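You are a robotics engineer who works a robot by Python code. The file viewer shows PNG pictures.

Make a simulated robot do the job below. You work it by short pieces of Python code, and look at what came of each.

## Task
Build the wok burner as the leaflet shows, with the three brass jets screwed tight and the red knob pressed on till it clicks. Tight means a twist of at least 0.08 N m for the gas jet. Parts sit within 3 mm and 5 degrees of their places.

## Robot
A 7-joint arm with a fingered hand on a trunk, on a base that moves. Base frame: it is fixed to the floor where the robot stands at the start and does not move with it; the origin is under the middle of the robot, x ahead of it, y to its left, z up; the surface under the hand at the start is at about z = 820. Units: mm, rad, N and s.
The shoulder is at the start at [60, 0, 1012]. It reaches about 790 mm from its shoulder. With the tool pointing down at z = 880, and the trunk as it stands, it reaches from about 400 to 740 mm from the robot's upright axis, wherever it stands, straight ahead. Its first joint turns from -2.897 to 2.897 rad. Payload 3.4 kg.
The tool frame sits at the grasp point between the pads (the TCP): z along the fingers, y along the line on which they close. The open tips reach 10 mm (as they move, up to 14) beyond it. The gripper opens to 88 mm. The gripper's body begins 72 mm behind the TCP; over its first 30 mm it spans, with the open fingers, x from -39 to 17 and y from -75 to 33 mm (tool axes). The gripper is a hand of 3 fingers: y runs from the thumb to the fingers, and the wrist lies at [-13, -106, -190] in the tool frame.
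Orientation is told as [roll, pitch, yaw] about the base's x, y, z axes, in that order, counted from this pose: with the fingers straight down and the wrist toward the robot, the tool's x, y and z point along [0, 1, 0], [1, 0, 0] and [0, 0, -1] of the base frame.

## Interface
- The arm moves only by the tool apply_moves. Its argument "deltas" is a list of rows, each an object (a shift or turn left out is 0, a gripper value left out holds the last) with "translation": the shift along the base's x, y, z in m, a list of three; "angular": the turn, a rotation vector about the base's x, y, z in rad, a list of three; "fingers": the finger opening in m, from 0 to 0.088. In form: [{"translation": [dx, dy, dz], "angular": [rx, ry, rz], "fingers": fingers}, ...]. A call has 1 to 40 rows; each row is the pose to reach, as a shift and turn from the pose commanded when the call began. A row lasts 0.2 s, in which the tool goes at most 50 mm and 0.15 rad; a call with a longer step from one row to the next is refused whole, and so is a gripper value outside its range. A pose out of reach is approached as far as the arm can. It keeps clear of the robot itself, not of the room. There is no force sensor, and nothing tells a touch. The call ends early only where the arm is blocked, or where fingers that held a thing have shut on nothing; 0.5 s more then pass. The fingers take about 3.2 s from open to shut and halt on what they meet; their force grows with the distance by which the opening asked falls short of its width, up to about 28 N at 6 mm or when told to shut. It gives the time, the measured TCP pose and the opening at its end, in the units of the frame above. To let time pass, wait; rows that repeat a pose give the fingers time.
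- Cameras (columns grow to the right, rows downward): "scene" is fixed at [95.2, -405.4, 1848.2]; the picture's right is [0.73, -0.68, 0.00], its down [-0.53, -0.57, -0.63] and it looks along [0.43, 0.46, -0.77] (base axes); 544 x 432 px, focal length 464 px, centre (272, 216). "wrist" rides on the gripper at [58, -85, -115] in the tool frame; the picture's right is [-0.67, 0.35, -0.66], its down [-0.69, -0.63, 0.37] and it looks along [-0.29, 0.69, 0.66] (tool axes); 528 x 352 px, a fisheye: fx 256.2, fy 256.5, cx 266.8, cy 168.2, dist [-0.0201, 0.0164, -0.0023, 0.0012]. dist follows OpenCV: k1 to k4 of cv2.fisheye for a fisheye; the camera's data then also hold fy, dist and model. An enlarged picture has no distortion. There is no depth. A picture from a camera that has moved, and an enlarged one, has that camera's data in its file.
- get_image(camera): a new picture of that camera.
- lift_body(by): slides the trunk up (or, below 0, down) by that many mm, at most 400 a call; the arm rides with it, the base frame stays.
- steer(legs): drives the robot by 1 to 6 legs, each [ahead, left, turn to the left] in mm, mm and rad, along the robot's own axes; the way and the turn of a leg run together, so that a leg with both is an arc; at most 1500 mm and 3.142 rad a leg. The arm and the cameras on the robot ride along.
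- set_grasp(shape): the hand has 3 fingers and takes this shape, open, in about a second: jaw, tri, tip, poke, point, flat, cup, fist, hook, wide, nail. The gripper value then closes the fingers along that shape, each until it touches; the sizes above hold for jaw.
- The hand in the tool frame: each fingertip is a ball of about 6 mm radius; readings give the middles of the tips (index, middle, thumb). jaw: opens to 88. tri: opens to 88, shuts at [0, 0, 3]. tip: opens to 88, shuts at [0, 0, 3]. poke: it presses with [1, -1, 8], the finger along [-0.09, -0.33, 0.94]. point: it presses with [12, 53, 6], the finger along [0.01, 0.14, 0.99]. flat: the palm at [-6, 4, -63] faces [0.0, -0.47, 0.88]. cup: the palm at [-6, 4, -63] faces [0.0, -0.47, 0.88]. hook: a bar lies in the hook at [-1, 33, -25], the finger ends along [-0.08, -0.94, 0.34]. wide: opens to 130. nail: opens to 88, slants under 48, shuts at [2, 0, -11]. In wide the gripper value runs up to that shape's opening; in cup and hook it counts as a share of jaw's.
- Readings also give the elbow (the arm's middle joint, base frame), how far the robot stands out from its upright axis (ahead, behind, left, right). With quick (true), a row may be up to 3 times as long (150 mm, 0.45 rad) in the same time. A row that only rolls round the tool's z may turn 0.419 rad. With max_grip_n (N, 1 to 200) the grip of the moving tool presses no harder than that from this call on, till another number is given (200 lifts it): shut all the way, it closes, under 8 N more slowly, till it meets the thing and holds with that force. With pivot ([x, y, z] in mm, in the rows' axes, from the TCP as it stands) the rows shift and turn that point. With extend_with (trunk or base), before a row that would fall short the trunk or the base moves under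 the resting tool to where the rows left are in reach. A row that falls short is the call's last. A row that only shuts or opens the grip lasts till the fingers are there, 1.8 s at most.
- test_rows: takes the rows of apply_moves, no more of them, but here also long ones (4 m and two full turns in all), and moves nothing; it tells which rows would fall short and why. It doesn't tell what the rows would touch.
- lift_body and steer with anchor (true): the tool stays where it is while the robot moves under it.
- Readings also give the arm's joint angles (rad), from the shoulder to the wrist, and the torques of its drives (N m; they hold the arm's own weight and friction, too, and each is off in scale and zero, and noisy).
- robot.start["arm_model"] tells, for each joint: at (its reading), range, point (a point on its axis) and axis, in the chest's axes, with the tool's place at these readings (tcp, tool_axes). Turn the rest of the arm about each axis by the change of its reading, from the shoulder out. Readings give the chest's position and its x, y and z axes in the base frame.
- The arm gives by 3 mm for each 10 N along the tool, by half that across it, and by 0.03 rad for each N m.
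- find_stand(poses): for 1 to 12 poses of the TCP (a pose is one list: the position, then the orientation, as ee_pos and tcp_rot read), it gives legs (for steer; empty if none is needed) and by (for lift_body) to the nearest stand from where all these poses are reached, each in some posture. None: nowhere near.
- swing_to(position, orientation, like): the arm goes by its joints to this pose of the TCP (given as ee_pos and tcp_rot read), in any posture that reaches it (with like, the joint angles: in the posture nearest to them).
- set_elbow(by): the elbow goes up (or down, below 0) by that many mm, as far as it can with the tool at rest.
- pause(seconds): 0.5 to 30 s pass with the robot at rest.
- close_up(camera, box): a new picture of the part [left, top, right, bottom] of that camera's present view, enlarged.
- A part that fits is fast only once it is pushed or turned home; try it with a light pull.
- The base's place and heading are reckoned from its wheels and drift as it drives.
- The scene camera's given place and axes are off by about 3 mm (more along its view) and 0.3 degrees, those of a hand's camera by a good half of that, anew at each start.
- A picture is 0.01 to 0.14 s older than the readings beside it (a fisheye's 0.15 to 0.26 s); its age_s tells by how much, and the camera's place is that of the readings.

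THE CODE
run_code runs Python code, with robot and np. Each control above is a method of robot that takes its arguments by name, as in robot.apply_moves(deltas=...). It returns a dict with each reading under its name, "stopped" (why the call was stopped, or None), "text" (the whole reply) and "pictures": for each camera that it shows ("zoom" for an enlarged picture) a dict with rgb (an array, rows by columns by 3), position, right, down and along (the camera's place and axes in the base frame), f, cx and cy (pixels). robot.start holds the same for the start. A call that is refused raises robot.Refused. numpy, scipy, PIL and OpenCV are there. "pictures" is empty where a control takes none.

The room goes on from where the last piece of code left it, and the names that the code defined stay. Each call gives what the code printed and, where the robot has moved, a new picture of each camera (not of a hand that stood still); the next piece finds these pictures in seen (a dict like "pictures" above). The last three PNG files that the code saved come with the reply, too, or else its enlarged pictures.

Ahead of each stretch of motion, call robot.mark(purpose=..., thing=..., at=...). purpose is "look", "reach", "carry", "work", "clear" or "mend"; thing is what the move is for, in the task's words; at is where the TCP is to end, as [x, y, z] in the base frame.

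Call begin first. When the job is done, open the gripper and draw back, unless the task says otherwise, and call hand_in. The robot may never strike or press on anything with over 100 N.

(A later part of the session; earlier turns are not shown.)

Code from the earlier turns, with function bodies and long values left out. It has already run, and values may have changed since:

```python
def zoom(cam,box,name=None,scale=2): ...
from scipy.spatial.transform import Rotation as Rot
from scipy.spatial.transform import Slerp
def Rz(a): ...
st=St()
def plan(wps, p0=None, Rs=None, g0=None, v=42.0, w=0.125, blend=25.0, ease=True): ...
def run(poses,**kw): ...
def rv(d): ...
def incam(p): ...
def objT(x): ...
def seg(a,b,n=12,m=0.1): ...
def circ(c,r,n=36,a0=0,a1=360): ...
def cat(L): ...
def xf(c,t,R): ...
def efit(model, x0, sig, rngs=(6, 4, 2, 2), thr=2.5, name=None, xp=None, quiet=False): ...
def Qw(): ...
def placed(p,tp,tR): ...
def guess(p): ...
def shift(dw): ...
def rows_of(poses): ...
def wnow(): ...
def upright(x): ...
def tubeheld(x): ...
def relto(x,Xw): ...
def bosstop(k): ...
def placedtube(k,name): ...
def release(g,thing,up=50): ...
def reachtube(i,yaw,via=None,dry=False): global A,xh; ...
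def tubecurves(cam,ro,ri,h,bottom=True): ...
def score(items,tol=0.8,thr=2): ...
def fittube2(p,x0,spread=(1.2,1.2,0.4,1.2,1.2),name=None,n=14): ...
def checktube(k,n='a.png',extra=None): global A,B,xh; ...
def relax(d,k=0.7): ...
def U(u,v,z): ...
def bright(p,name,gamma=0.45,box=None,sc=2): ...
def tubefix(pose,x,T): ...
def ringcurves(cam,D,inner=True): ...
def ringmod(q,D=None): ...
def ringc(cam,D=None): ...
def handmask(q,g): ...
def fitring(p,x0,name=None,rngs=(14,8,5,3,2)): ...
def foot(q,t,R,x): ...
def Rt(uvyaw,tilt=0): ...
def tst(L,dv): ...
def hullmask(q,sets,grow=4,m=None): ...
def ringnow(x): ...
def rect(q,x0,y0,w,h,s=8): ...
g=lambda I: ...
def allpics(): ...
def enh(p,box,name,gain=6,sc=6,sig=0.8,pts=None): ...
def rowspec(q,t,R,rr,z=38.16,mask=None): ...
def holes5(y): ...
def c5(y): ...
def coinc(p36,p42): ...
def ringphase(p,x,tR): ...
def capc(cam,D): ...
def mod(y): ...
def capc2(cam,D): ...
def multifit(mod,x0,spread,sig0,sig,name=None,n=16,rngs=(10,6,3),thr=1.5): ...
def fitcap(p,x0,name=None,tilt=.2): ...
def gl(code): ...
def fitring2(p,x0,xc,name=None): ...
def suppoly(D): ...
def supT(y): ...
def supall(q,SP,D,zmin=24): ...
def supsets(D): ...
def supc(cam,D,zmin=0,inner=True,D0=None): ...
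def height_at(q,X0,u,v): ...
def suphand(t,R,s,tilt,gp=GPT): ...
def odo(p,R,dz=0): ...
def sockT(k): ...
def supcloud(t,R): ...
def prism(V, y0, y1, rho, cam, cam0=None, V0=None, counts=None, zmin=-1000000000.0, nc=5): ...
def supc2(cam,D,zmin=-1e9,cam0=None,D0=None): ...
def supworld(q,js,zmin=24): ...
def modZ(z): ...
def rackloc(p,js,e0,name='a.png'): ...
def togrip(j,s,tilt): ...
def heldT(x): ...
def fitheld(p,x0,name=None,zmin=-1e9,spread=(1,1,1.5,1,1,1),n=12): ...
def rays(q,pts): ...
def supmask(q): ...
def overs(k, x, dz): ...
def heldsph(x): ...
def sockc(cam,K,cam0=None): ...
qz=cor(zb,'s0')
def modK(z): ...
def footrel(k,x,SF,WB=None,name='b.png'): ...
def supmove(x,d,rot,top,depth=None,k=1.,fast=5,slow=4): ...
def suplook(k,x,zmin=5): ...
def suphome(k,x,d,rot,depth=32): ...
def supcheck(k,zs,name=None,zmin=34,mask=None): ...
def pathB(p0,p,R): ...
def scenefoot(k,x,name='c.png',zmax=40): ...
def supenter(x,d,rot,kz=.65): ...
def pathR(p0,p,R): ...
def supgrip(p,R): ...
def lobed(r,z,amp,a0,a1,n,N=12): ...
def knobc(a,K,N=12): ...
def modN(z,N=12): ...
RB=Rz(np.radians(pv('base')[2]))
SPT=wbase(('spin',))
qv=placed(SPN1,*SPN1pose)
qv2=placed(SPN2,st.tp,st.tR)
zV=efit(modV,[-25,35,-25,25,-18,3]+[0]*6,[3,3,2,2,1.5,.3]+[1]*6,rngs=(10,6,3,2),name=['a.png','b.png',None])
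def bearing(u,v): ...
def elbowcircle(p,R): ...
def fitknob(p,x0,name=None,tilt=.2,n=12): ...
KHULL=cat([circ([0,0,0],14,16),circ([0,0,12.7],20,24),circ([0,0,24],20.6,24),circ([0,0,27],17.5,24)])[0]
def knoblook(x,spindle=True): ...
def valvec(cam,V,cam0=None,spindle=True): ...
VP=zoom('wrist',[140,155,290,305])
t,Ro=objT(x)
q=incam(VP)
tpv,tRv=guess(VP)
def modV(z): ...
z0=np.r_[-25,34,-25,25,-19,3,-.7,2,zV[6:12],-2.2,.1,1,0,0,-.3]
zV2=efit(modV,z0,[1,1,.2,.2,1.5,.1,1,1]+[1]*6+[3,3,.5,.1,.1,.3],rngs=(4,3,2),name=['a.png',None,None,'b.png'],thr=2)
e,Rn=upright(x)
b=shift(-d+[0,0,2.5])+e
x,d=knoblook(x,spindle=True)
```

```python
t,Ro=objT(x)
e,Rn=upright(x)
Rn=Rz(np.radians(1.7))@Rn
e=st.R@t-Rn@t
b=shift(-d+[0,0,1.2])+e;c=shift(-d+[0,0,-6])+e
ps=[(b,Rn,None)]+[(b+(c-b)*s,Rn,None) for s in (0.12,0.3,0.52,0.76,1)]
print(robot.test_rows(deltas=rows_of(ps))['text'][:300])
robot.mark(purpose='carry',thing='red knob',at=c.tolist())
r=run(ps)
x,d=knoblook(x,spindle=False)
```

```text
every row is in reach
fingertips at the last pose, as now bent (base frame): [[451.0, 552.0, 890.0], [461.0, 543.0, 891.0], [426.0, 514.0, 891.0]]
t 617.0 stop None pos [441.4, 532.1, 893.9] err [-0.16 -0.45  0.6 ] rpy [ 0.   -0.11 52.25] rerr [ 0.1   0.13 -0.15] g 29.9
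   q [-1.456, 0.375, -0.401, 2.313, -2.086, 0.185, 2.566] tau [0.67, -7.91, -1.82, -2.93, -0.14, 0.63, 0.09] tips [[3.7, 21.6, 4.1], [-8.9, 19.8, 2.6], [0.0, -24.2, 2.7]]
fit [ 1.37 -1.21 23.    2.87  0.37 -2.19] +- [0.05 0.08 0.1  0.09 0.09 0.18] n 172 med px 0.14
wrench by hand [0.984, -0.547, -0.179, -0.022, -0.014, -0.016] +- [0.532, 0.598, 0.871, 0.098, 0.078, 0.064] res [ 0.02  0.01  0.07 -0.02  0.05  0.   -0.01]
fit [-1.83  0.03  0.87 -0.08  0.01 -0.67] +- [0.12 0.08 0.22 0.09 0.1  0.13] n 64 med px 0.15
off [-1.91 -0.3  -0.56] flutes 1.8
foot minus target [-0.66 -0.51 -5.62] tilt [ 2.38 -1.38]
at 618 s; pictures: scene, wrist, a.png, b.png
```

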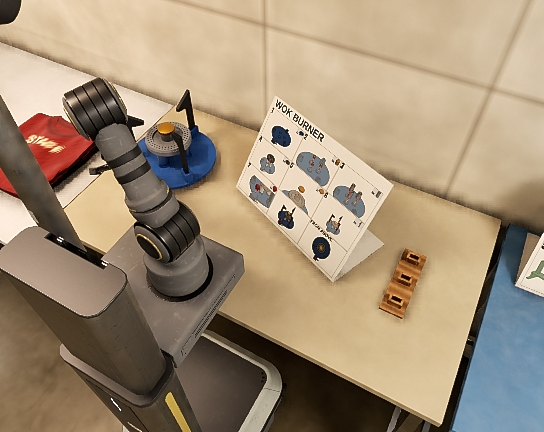

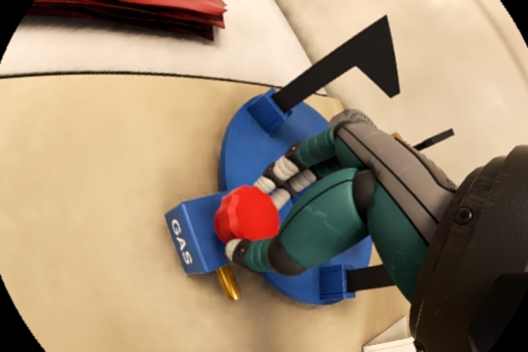

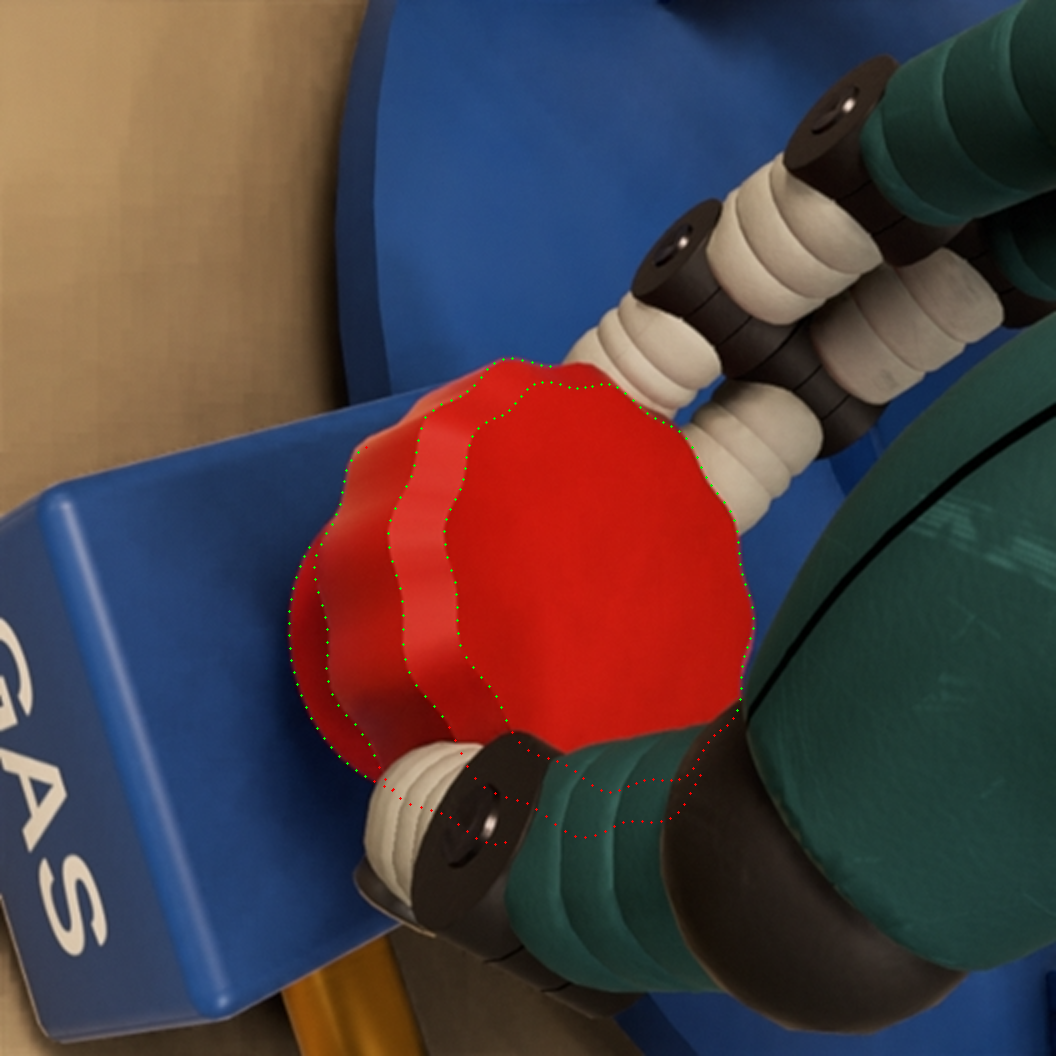

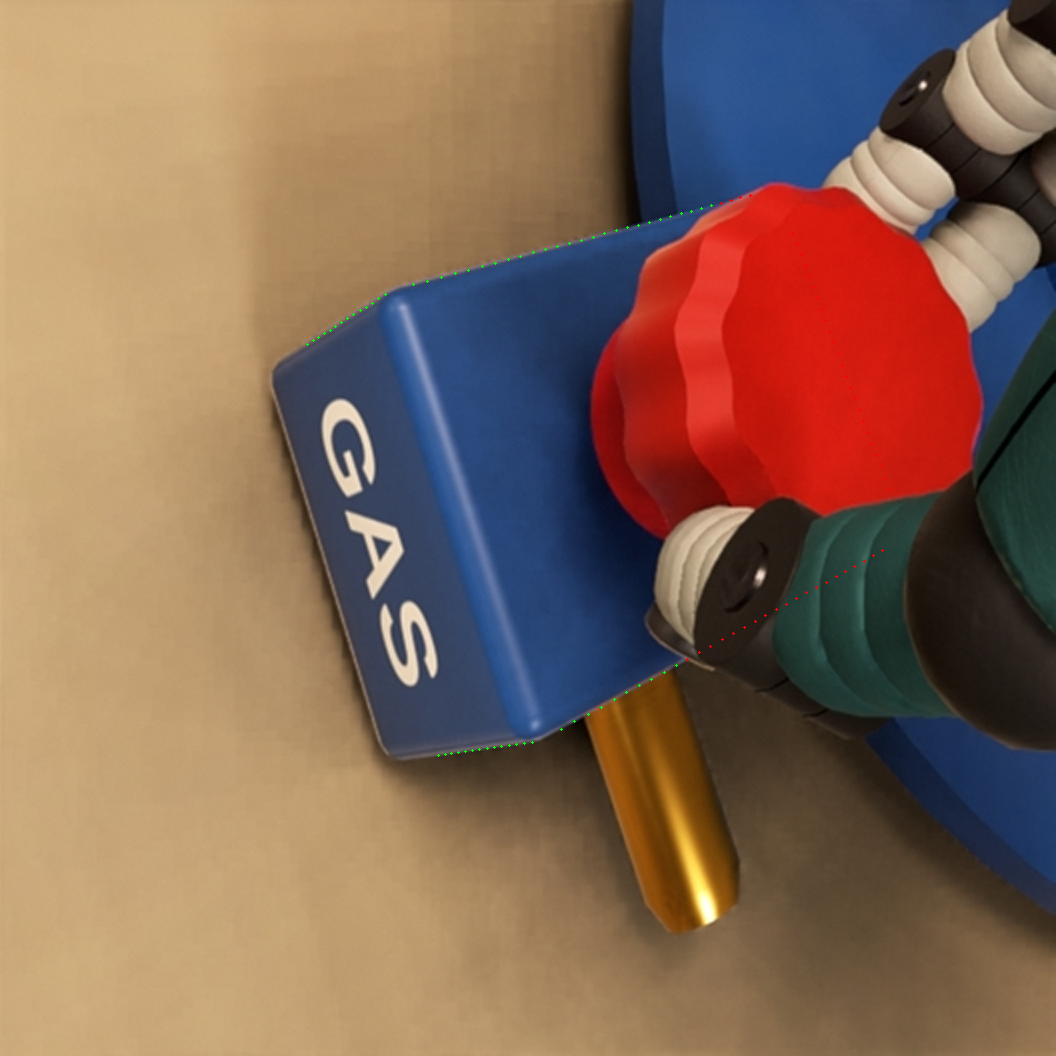

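```python
t,Ro=objT(x)
print('axis',st.tR@Ro[:,2],'top',st.tp+st.tR@(t+Ro[:,2]*20)-SPT)
print(upright(x)[0])
```

```text
axis [ 0.04 -0.02  1.  ] top [ 0.17 -0.99 14.36]
[-0.95  0.56  0.04]
at 618 s; pictures: none, as the robot has not moved
```

```python
t,Ro=objT(x)
e,Rn=upright(x)
Rn=Rz(np.radians(-1.0))@Slerp([0,1],Rot.from_matrix([st.R,Rn]))(0.7).as_matrix()
e=st.R@t-Rn@t
b=shift([0.35,0.35,-0.5])+e;c=shift([0.35,0.35,-8])+e
ps=[(b,Rn,None)]+[(b+(c-b)*s,Rn,None) for s in (0.1,0.22,0.4,0.6,0.8,1)]
print(robot.test_rows(deltas=rows_of(ps))['text'][:300])
robot.mark(purpose='work',thing='red knob',at=c.tolist())
r=run(ps,max_grip_n=200)
wnow()
x,d=knoblook(x,spindle=False)
```

```text
every row is in reach
fingertips at the last pose, as now bent (base frame): [[452.0, 553.0, 882.0], [461.0, 543.0, 883.0], [426.0, 514.0, 883.0]]
t 619.3 stop None pos [440.2, 533.6, 889.0] err [-1.06  0.33  3.66] rpy [-1.83 -0.29 51.28] rerr [ 0.11  0.23 -0.13] g 25.2
   q [-1.518, 0.419, -0.44, 2.293, -1.986, 0.201, 2.51] tau [0.84, -5.75, -2.87, -2.28, -0.04, 0.53, -0.09] tips [[1.5, 21.2, 2.8], [-9.4, 19.1, 2.6], [0.7, -24.3, 3.1]]
wrench by hand [4.91, 1.492, -9.138, -0.087, 0.012, 0.071] +- [0.54, 0.586, 0.877, 0.097, 0.078, 0.064] res [-0.39  0.12 -0.36 -0.15  0.16 -0.02 -0.04]
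fit [ 0.96 -1.33 22.37  2.05  0.27 -7.29] +- [0.05 0.09 0.11 0.09 0.1  0.18] n 178 med px 0.17
wrench by hand [5.417, 1.609, -10.378, -0.078, -0.041, 0.065] +- [0.541, 0.587, 0.877, 0.097, 0.078, 0.064] res [-0.29  0.1  -0.13 -0.1   0.13  0.01 -0.03]
fit [-1.76 -0.63  1.78  0.03  0.03 -0.84] +- [0.11 0.07 0.24 0.09 0.1  0.11] n 63 med px 0.08
off [-2.49 -0.15  1.8 ] flutes -4.5
foot minus target [ -0.74  -0.28 -10.62] tilt [ 0.18 -0.16]
at 620 s; pictures: scene, wrist, a.png, b.png
```

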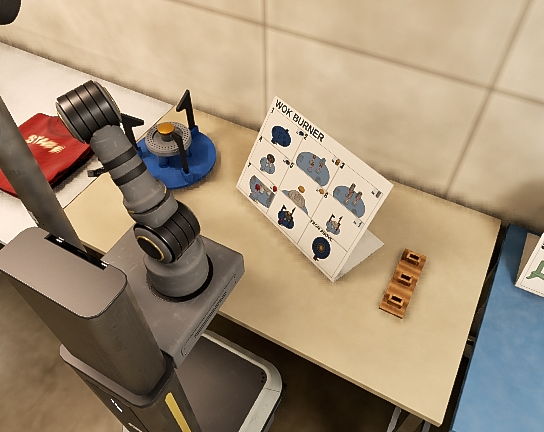

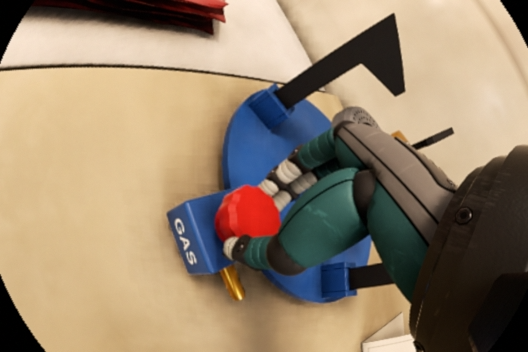

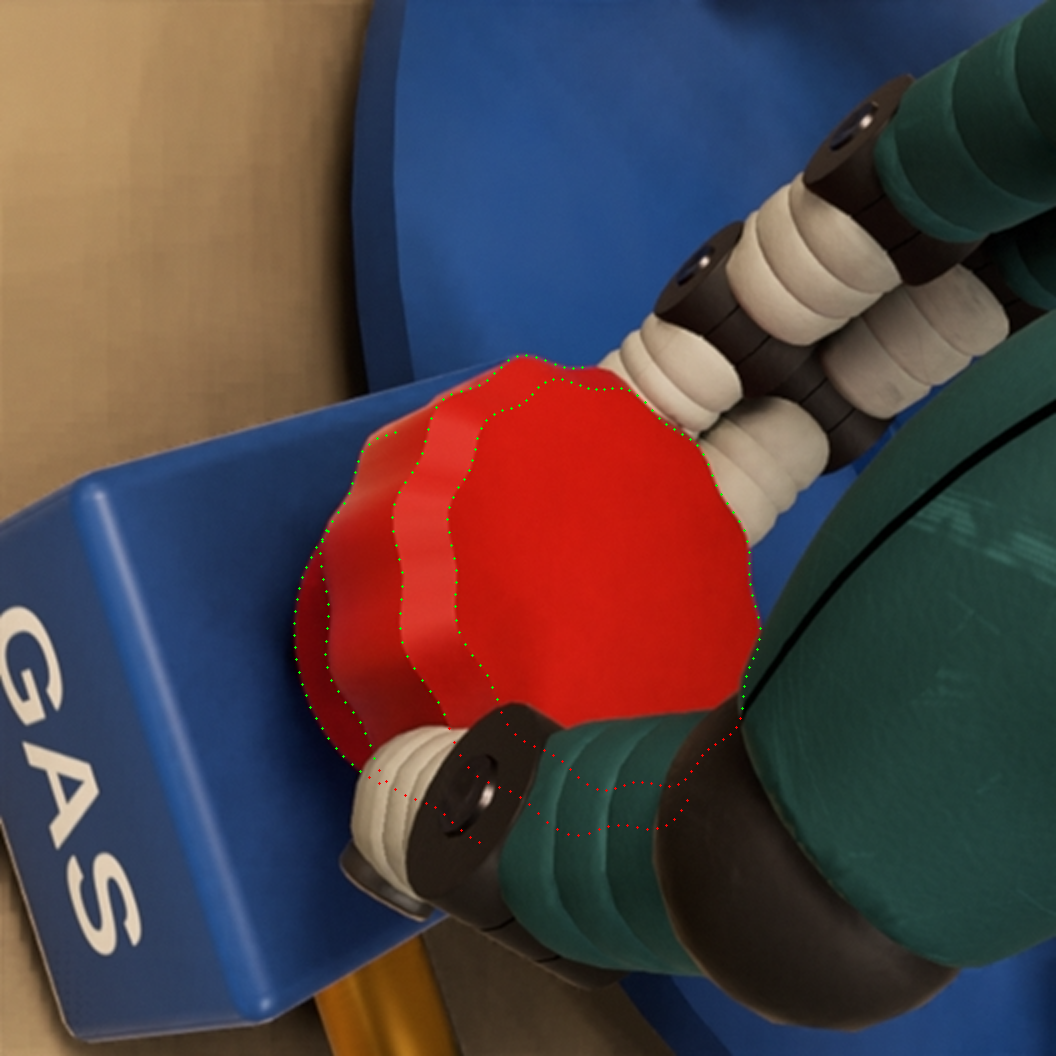

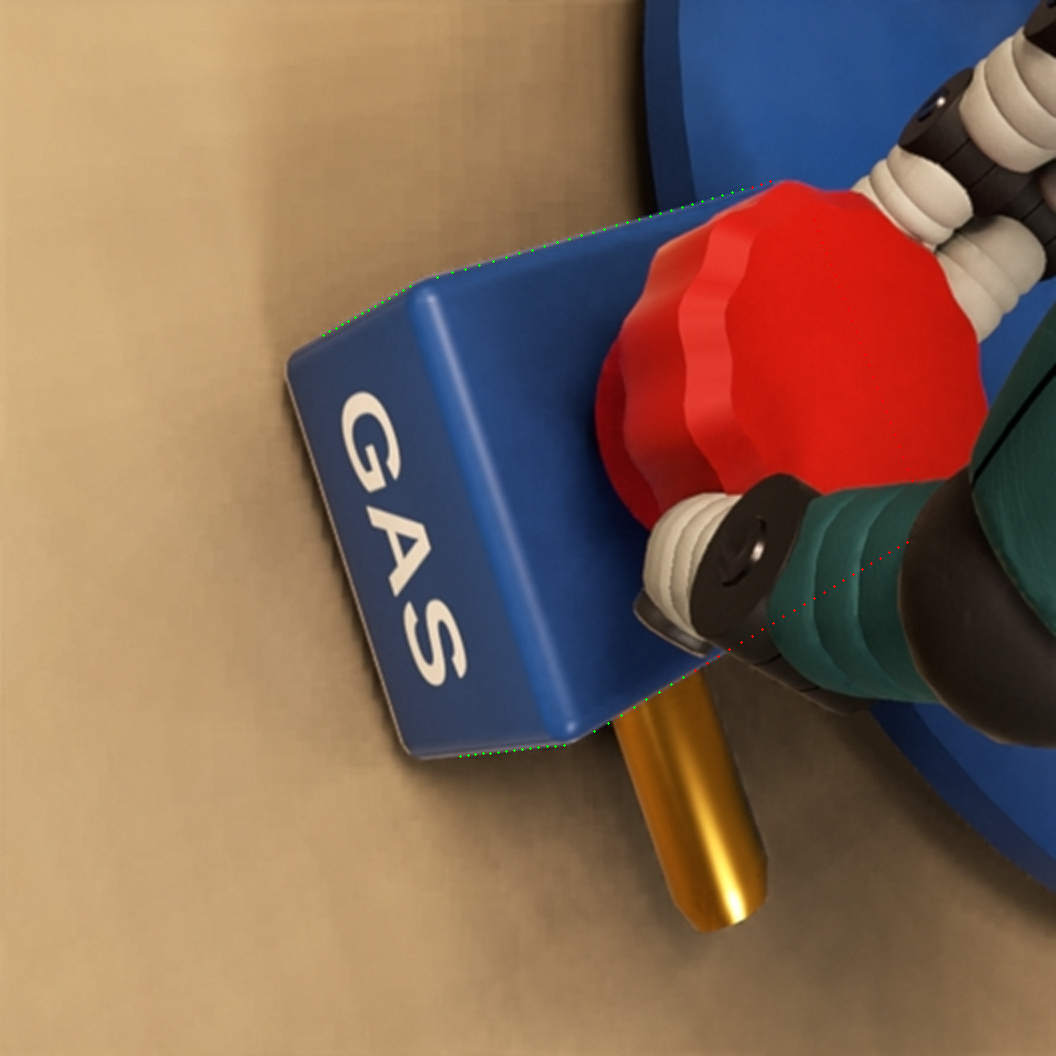

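```python
t,Ro=objT(x)
dd=Qw().T@np.array([-1.0,-0.35,-3.5])
ps=[]
for s in (0.3,0.65,1):
    Rn=Rz(np.radians(3.5*min(1,s*2)))@st.R
    ps.append((st.p+st.R@t-Rn@t+dd*s,Rn,None))
print(robot.test_rows(deltas=rows_of(ps))['text'][:300])
robot.mark(purpose='work',thing='red knob',at=ps[-1][0].tolist())
r=run(ps)
wnow()
x,d=knoblook(x,spindle=False);print(st.last['elbow'] if 'elbow' in st.last else st.last.keys())
```

```text
every row is in reach
fingertips at the last pose, as now bent (base frame): [[451.0, 550.0, 879.0], [459.0, 542.0, 880.0], [425.0, 514.0, 879.0]]
t 620.9 stop None pos [440.4, 532.8, 887.9] err [ 0.2  -0.18  6.06] rpy [-2.01 -0.52 54.66] rerr [ 0.18 -0.03 -0.25] g 25.2
   q [-1.433, 0.407, -0.367, 2.3, -2.14, 0.208, 2.583] tau [1.86, -2.64, -2.08, 0.51, -0.12, -0.19, -0.17] tips [[1.5, 21.2, 2.8], [-9.4, 19.1, 2.6], [0.0, -24.6, 2.8]]
wrench by hand [5.39, 0.152, -17.791, -0.006, 0.03, 0.139] +- [0.521, 0.583, 0.856, 0.097, 0.078, 0.065] res [ 0.23 -0.03  0.18 -0.03  0.02 -0.01 -0.01]
fit [ 0.69 -1.54 21.82  2.29  0.37 -5.45] +- [0.05 0.09 0.1  0.09 0.1  0.18] n 169 med px 0.15
wrench by hand [4.622, 1.563, -17.923, 0.008, -0.032, -0.007] +- [0.52, 0.584, 0.854, 0.097, 0.078, 0.065] res [ 0.14 -0.02  0.21  0.04 -0.01  0.02  0.  ]
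fit [-1.75  0.13  2.08 -0.05  0.01 -0.42] +- [0.11 0.08 0.19 0.09 0.1  0.18] n 59 med px 0.11
off [-1.79  0.57  4.48] flutes 1.2
foot minus target [ -0.86  -0.28 -10.88] tilt [ 0.17 -0.12]
[317.9, 284.3, 1338.9]
at 621 s; pictures: scene, wrist, a.png, b.png
```

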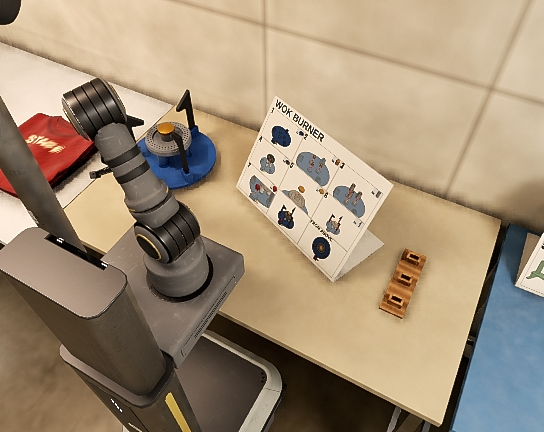

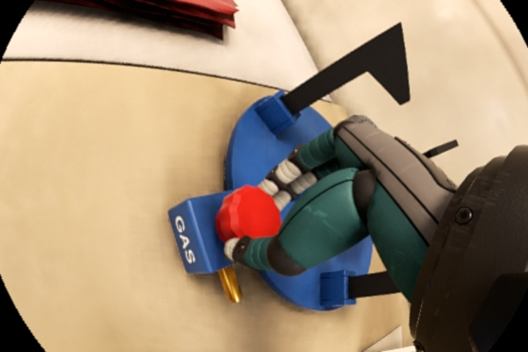

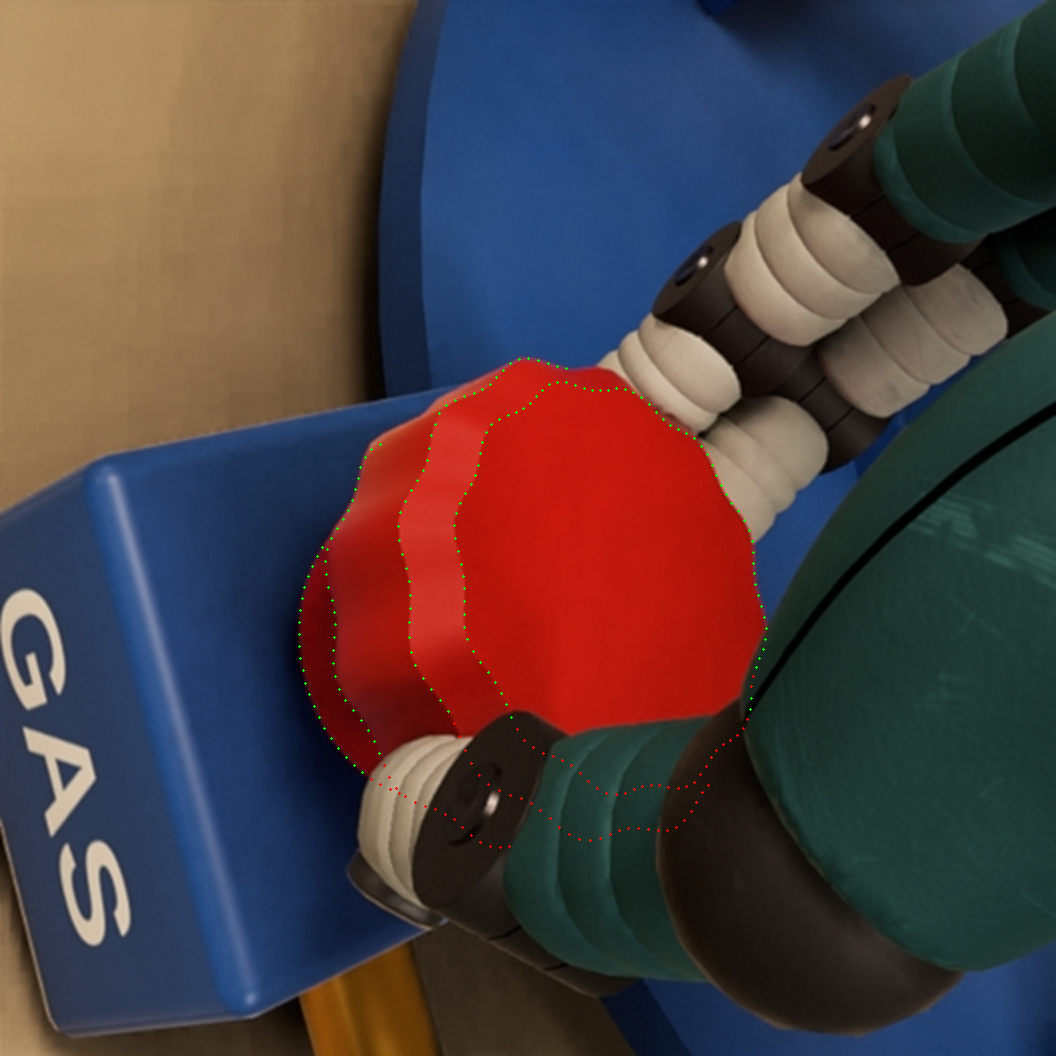

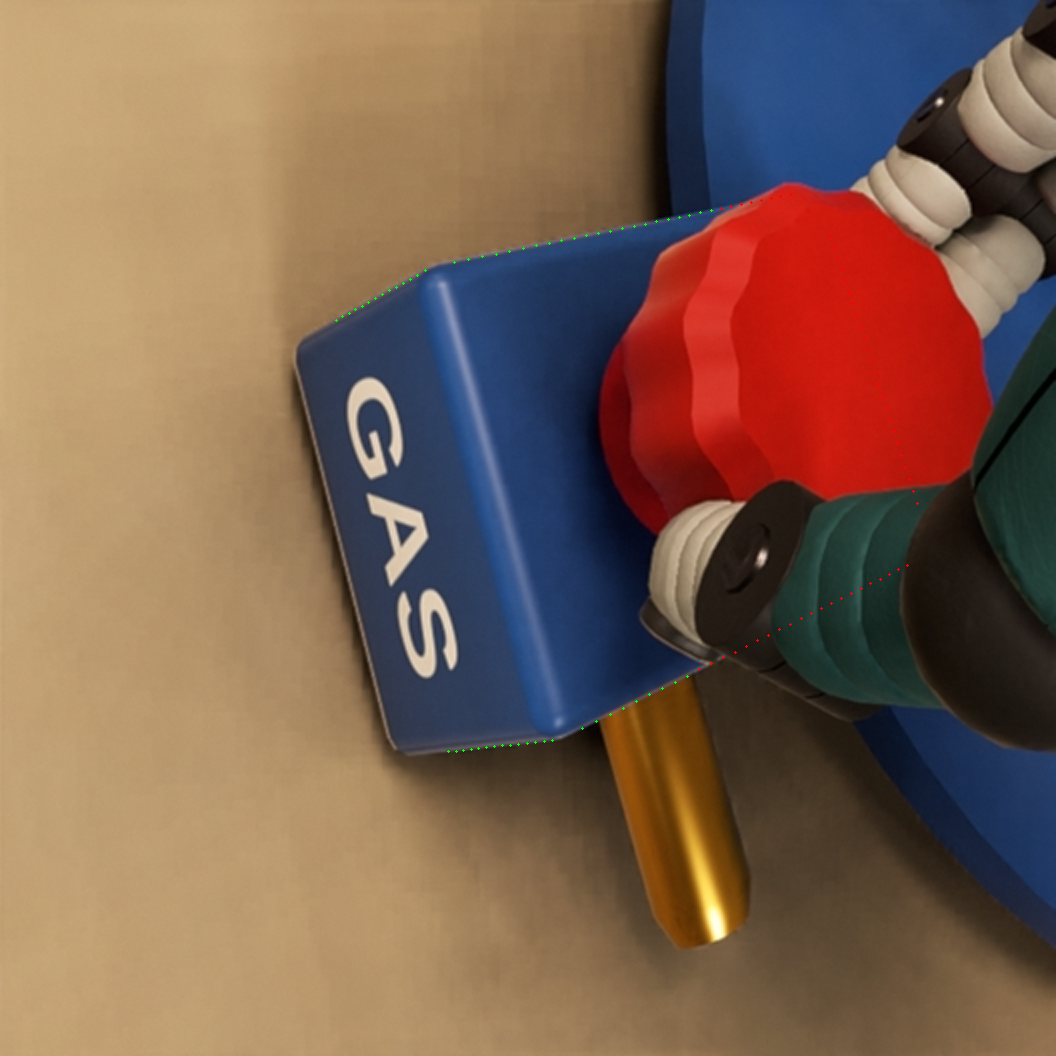

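```python
dd=Qw().T@np.array([-0.7,-0.25,-3.5])
ps=[(st.p+dd*s,st.R,None) for s in (0.5,1)]
print(robot.test_rows(deltas=rows_of(ps))['text'][:300])
robot.mark(purpose='work',thing='red knob',at=ps[-1][0].tolist())
r=run(ps)
wnow()
x,d=knoblook(x,spindle=False)
```

```text
every row is in reach
fingertips at the last pose, as now bent (base frame): [[450.0, 551.0, 876.0], [458.0, 542.0, 876.0], [425.0, 513.0, 876.0]]
t 622.1 stop None pos [437.8, 533.6, 888.3] err [-1.7   0.86  9.96] rpy [-1.95 -0.69 54.89] rerr [ 0.35 -0.08 -0.02] g 25.3
   q [-1.414, 0.407, -0.347, 2.302, -2.166, 0.216, 2.599] tau [1.05, 0.54, -0.53, 2.35, 0.01, -1.09, -0.05] tips [[1.4, 21.0, 3.3], [-9.4, 19.1, 2.6], [0.0, -24.6, 2.8]]
wrench by hand [4.581, 2.795, -28.149, 0.003, -0.09, -0.022] +- [0.516, 0.582, 0.85, 0.097, 0.078, 0.065] res [ 0.12 -0.01  0.34  0.08  0.01  0.04 -0.  ]
fit [ 0.67 -1.53 21.07  2.32  0.56 -5.56] +- [0.05 0.1  0.11 0.09 0.1  0.18] n 167 med px 0.17
wrench by hand [4.25, 2.44, -27.955, -0.028, -0.064, -0.025] +- [0.517, 0.582, 0.848, 0.097, 0.078, 0.065] res [-0.15  0.04  0.02  0.01  0.05  0.02 -0.01]
fit [-0.78  0.12  3.12 -0.08 -0.   -0.61] +- [0.11 0.08 0.23 0.09 0.1  0.15] n 58 med px 0.16
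off [-1.14  0.62  7.22] flutes 0.9
foot minus target [ -0.87  -0.36 -10.89] tilt [ 0.19 -0.29]
at 623 s; pictures: scene, wrist, a.png, b.png
```

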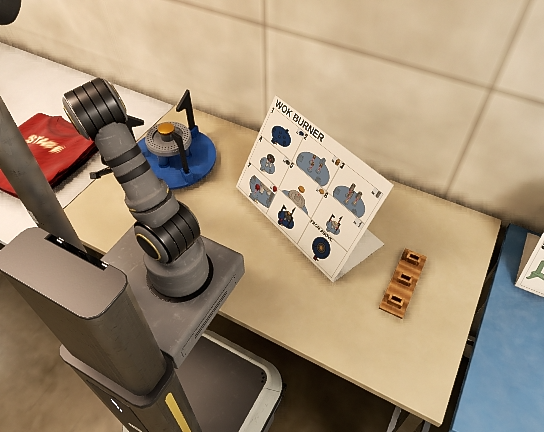

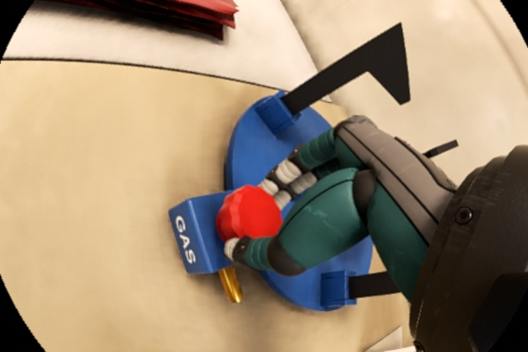

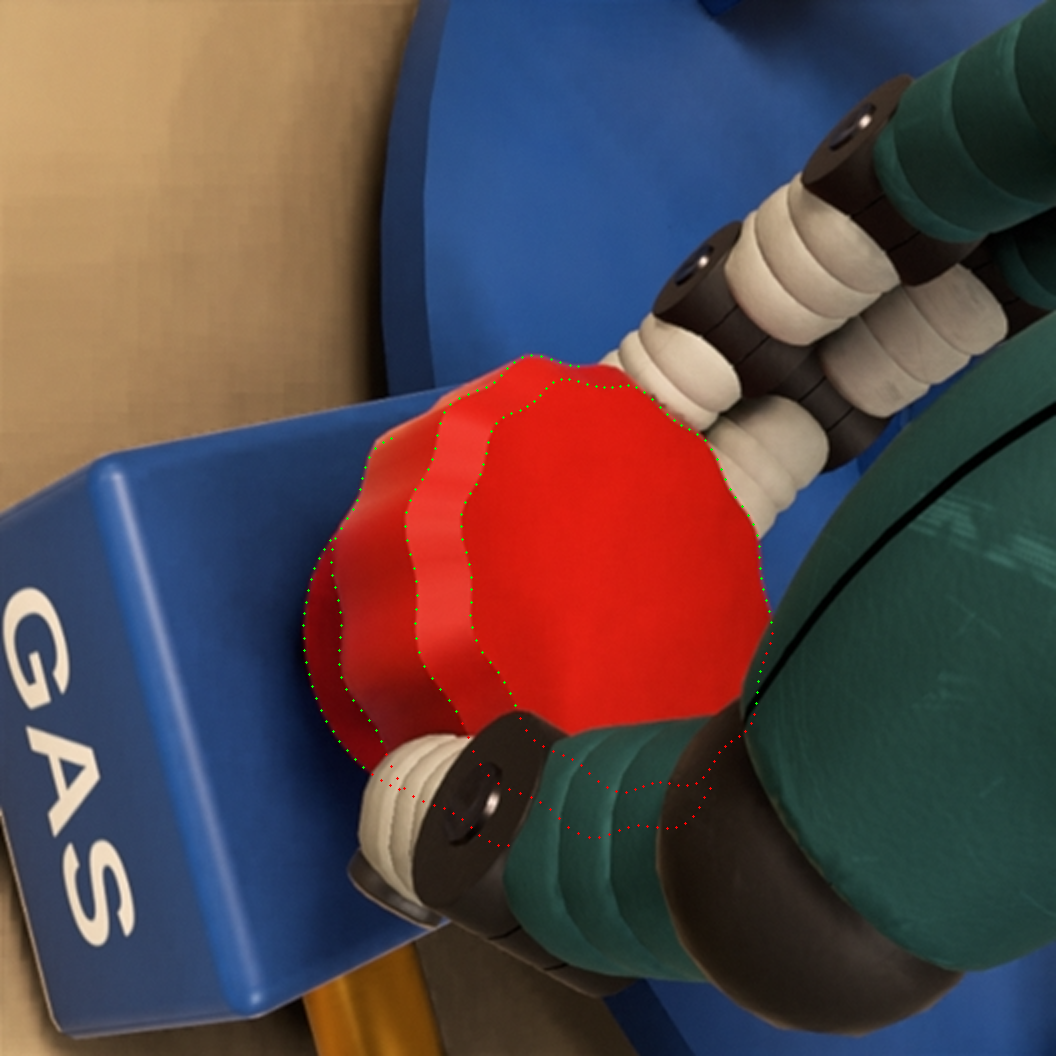

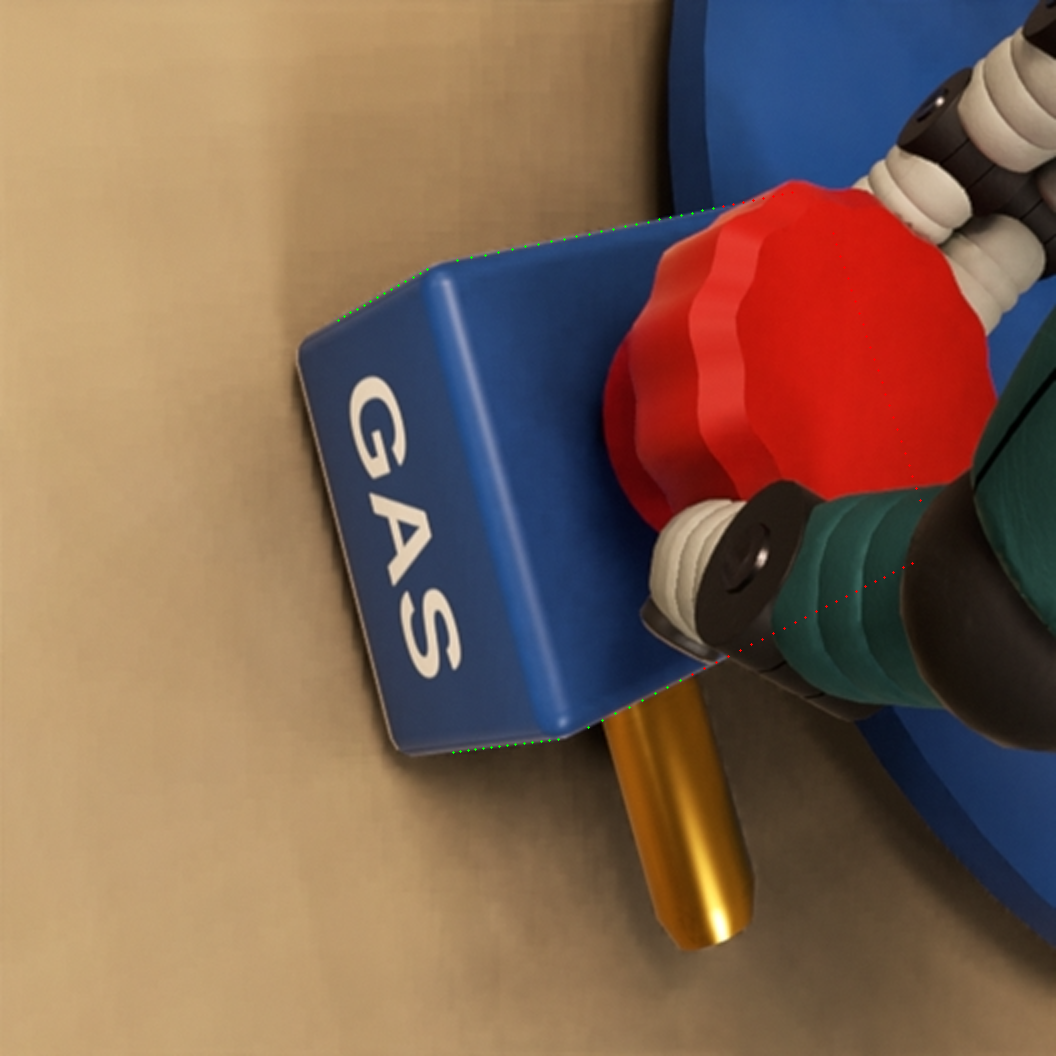

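```python
dd=Qw().T@np.array([0.6,0.5,9.7])
ps=[(st.p+dd*s,st.R,None) for s in (0.3,0.65,0.88,1)]
print(robot.test_rows(deltas=rows_of(ps))['text'][:300])
robot.mark(purpose='work',thing='red knob',at=ps[-1][0].tolist())
r=run(ps)
wnow()
x,d=knoblook(x,spindle=False)
```

```text
every row is in reach
fingertips at the last pose, as now bent (base frame): [[450.0, 551.0, 886.0], [459.0, 543.0, 886.0], [426.0, 513.0, 885.0]]
t 623.7 stop None pos [439.2, 533.8, 889.9] err [-0.9   0.57  1.86] rpy [-2.23 -0.34 54.89] rerr [-0.09 -0.12 -0.02] g 25.1
   q [-1.438, 0.398, -0.372, 2.304, -2.122, 0.206, 2.557] tau [1.08, -8.29, -2.19, -2.23, -0.05, 0.57, 0.09] tips [[1.4, 21.0, 3.3], [-9.4, 19.1, 2.6], [0.7, -24.8, 3.0]]
wrench by hand [0.626, -2.521, 0.12, 0.019, -0.0, -0.067] +- [0.524, 0.587, 0.859, 0.097, 0.078, 0.064] res [ 0.23 -0.04  0.22  0.03 -0.03  0.01  0.01]
fit [ 0.99 -1.35 22.62  2.45  0.27 -5.61] +- [0.05 0.08 0.09 0.09 0.09 0.18] n 173 med px 0.16
wrench by hand [1.434, -2.065, -0.781, 0.02, -0.006, -0.022] +- [0.522, 0.587, 0.859, 0.097, 0.078, 0.064] res [ 0.37 -0.06  0.38  0.04 -0.02  0.01  0.  ]
fit [-1.24  0.29  0.09 -0.01  0.01 -0.65] +- [0.11 0.08 0.23 0.09 0.1  0.16] n 59 med px 0.12
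off [-1.65 -0.01 -0.87] flutes 0.9
foot minus target [ -0.88  -0.36 -10.83] tilt [ 0.14 -0.13]
at 624 s; pictures: scene, wrist, a.png, b.png
```

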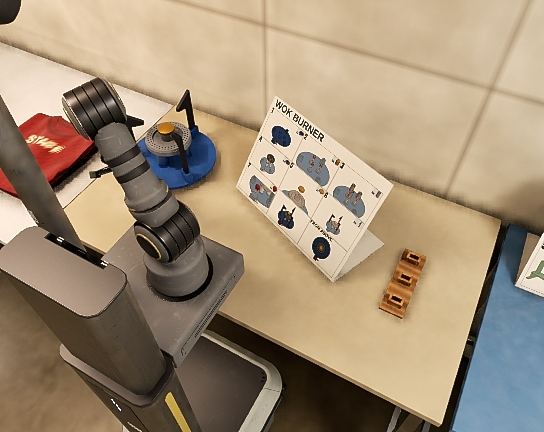

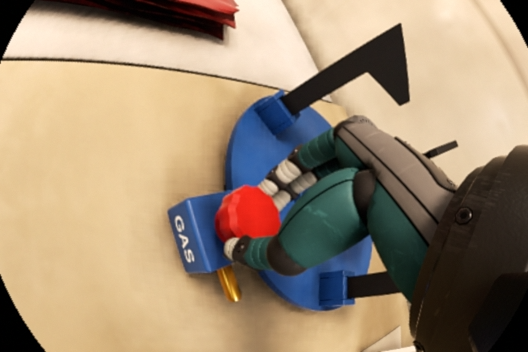

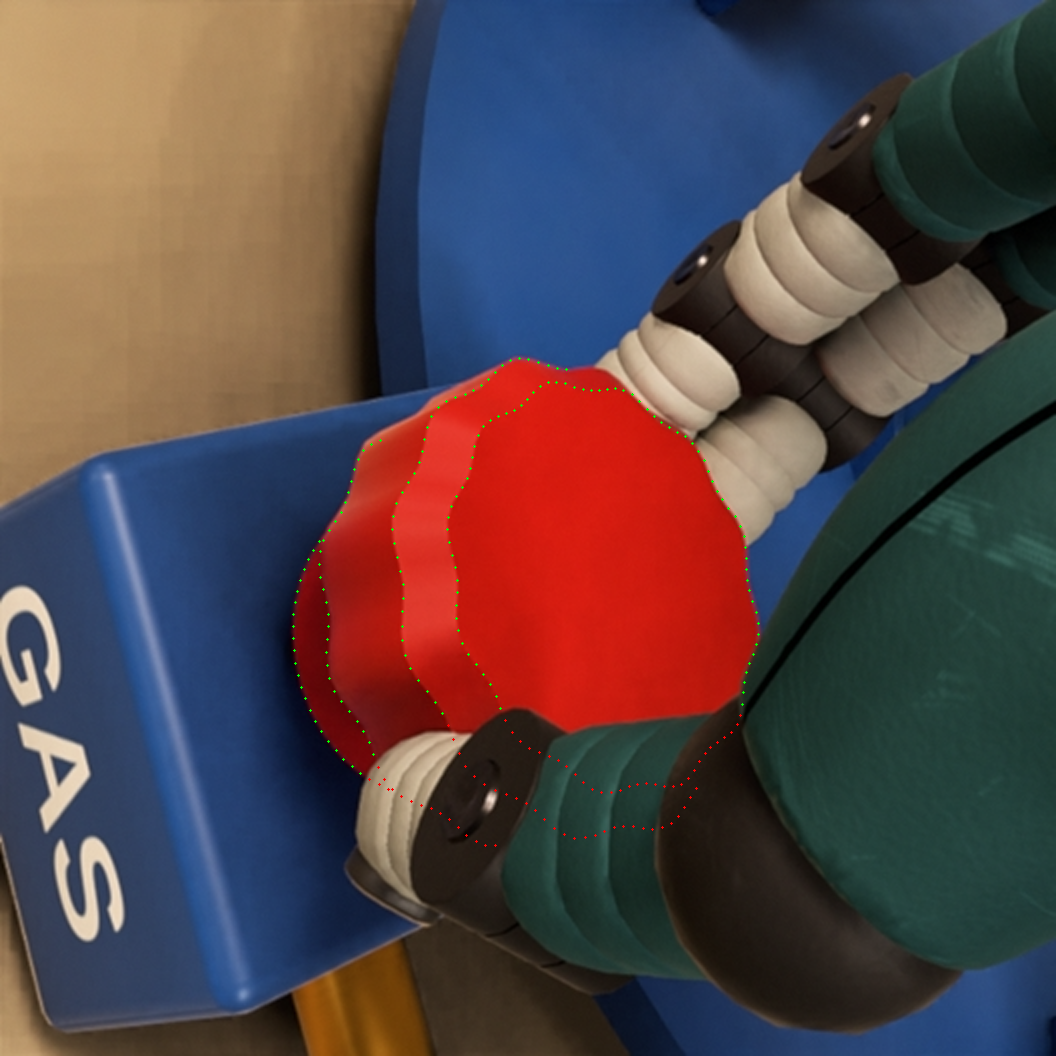

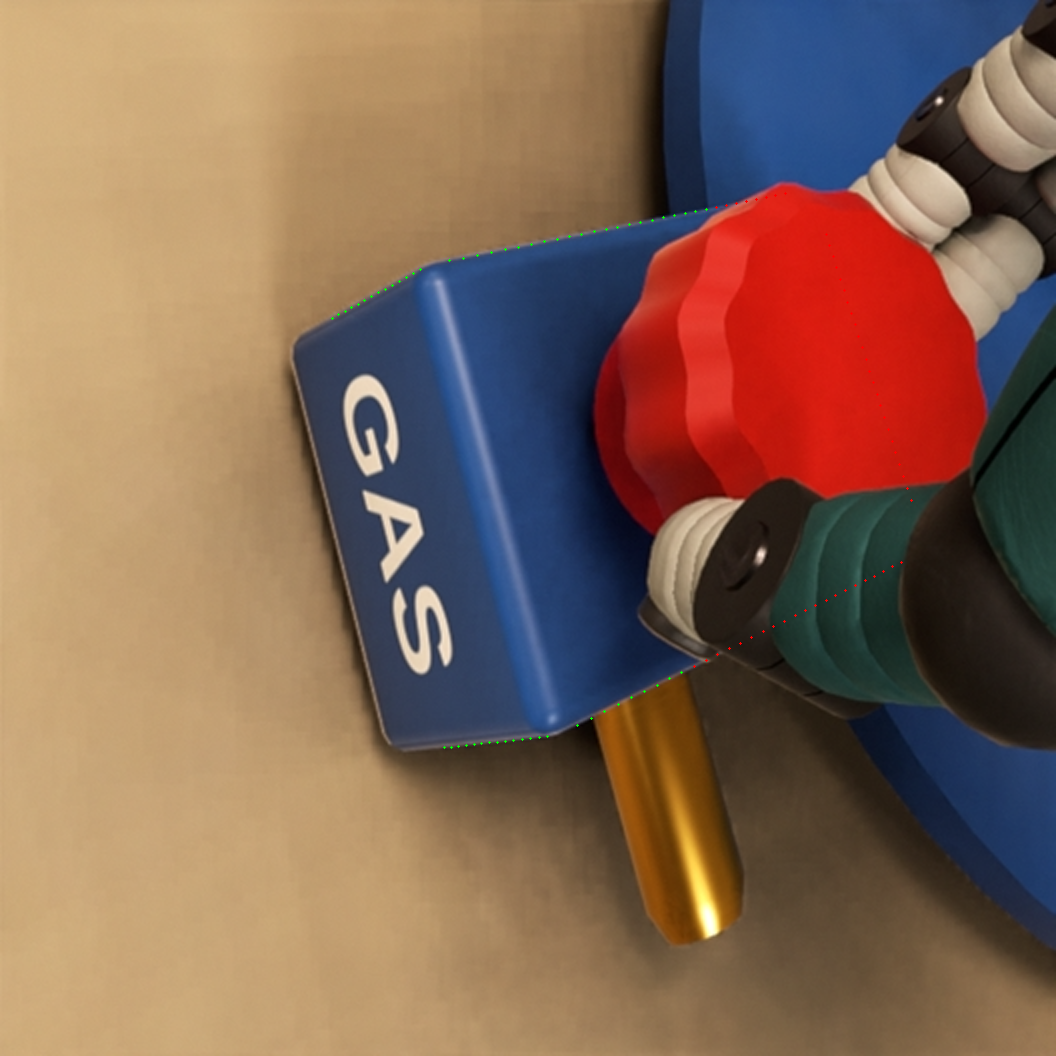

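```python
dd=Qw().T@np.array([0,0.2,2.6])
ps=[(st.p+dd*s,st.R,None) for s in (0.55,1)]
robot.mark(purpose='work',thing='red knob',at=ps[-1][0].tolist())
r=run(ps)
wnow()
x,d=knoblook(x,spindle=False)
```

```text
t 625.0 stop None pos [441.0, 532.1, 889.2] err [ 0.9  -1.33 -1.44] rpy [-2.23 -0.23 54.89] rerr [-0.18 -0.06 -0.02] g 25.0
   q [-1.447, 0.394, -0.379, 2.306, -2.11, 0.202, 2.545] tau [-0.5, -10.94, -2.12, -4.62, 0.0, 0.86, 0.11] tips [[1.4, 21.0, 3.3], [-9.4, 19.1, 2.6], [0.7, -24.8, 3.0]]
wrench by hand [-1.212, -0.927, 7.47, -0.073, -0.029, -0.067] +- [0.525, 0.589, 0.863, 0.097, 0.078, 0.064] res [-0.38  0.09 -0.26 -0.1   0.12 -0.   -0.03]
fit [ 0.76 -1.31 23.18  2.36  0.26 -5.65] +- [0.05 0.08 0.09 0.09 0.09 0.18] n 172 med px 0.15
wrench by hand [-0.609, 0.477, 7.145, -0.003, -0.017, -0.066] +- [0.525, 0.589, 0.862, 0.097, 0.078, 0.064] res [ 0.06 -0.01  0.11  0.01  0.01  0.01 -0.  ]
fit [-1.66  0.33  1.02  0.04  0.02 -0.94] +- [0.11 0.08 0.23 0.09 0.1  0.14] n 60 med px 0.15
off [-1.78 -0.26 -1.98] flutes 0.5
foot minus target [-0.82 -0.5  -9.9 ] tilt [ 0.15 -0.1 ]
at 625 s; pictures: scene, wrist, a.png, b.png
```

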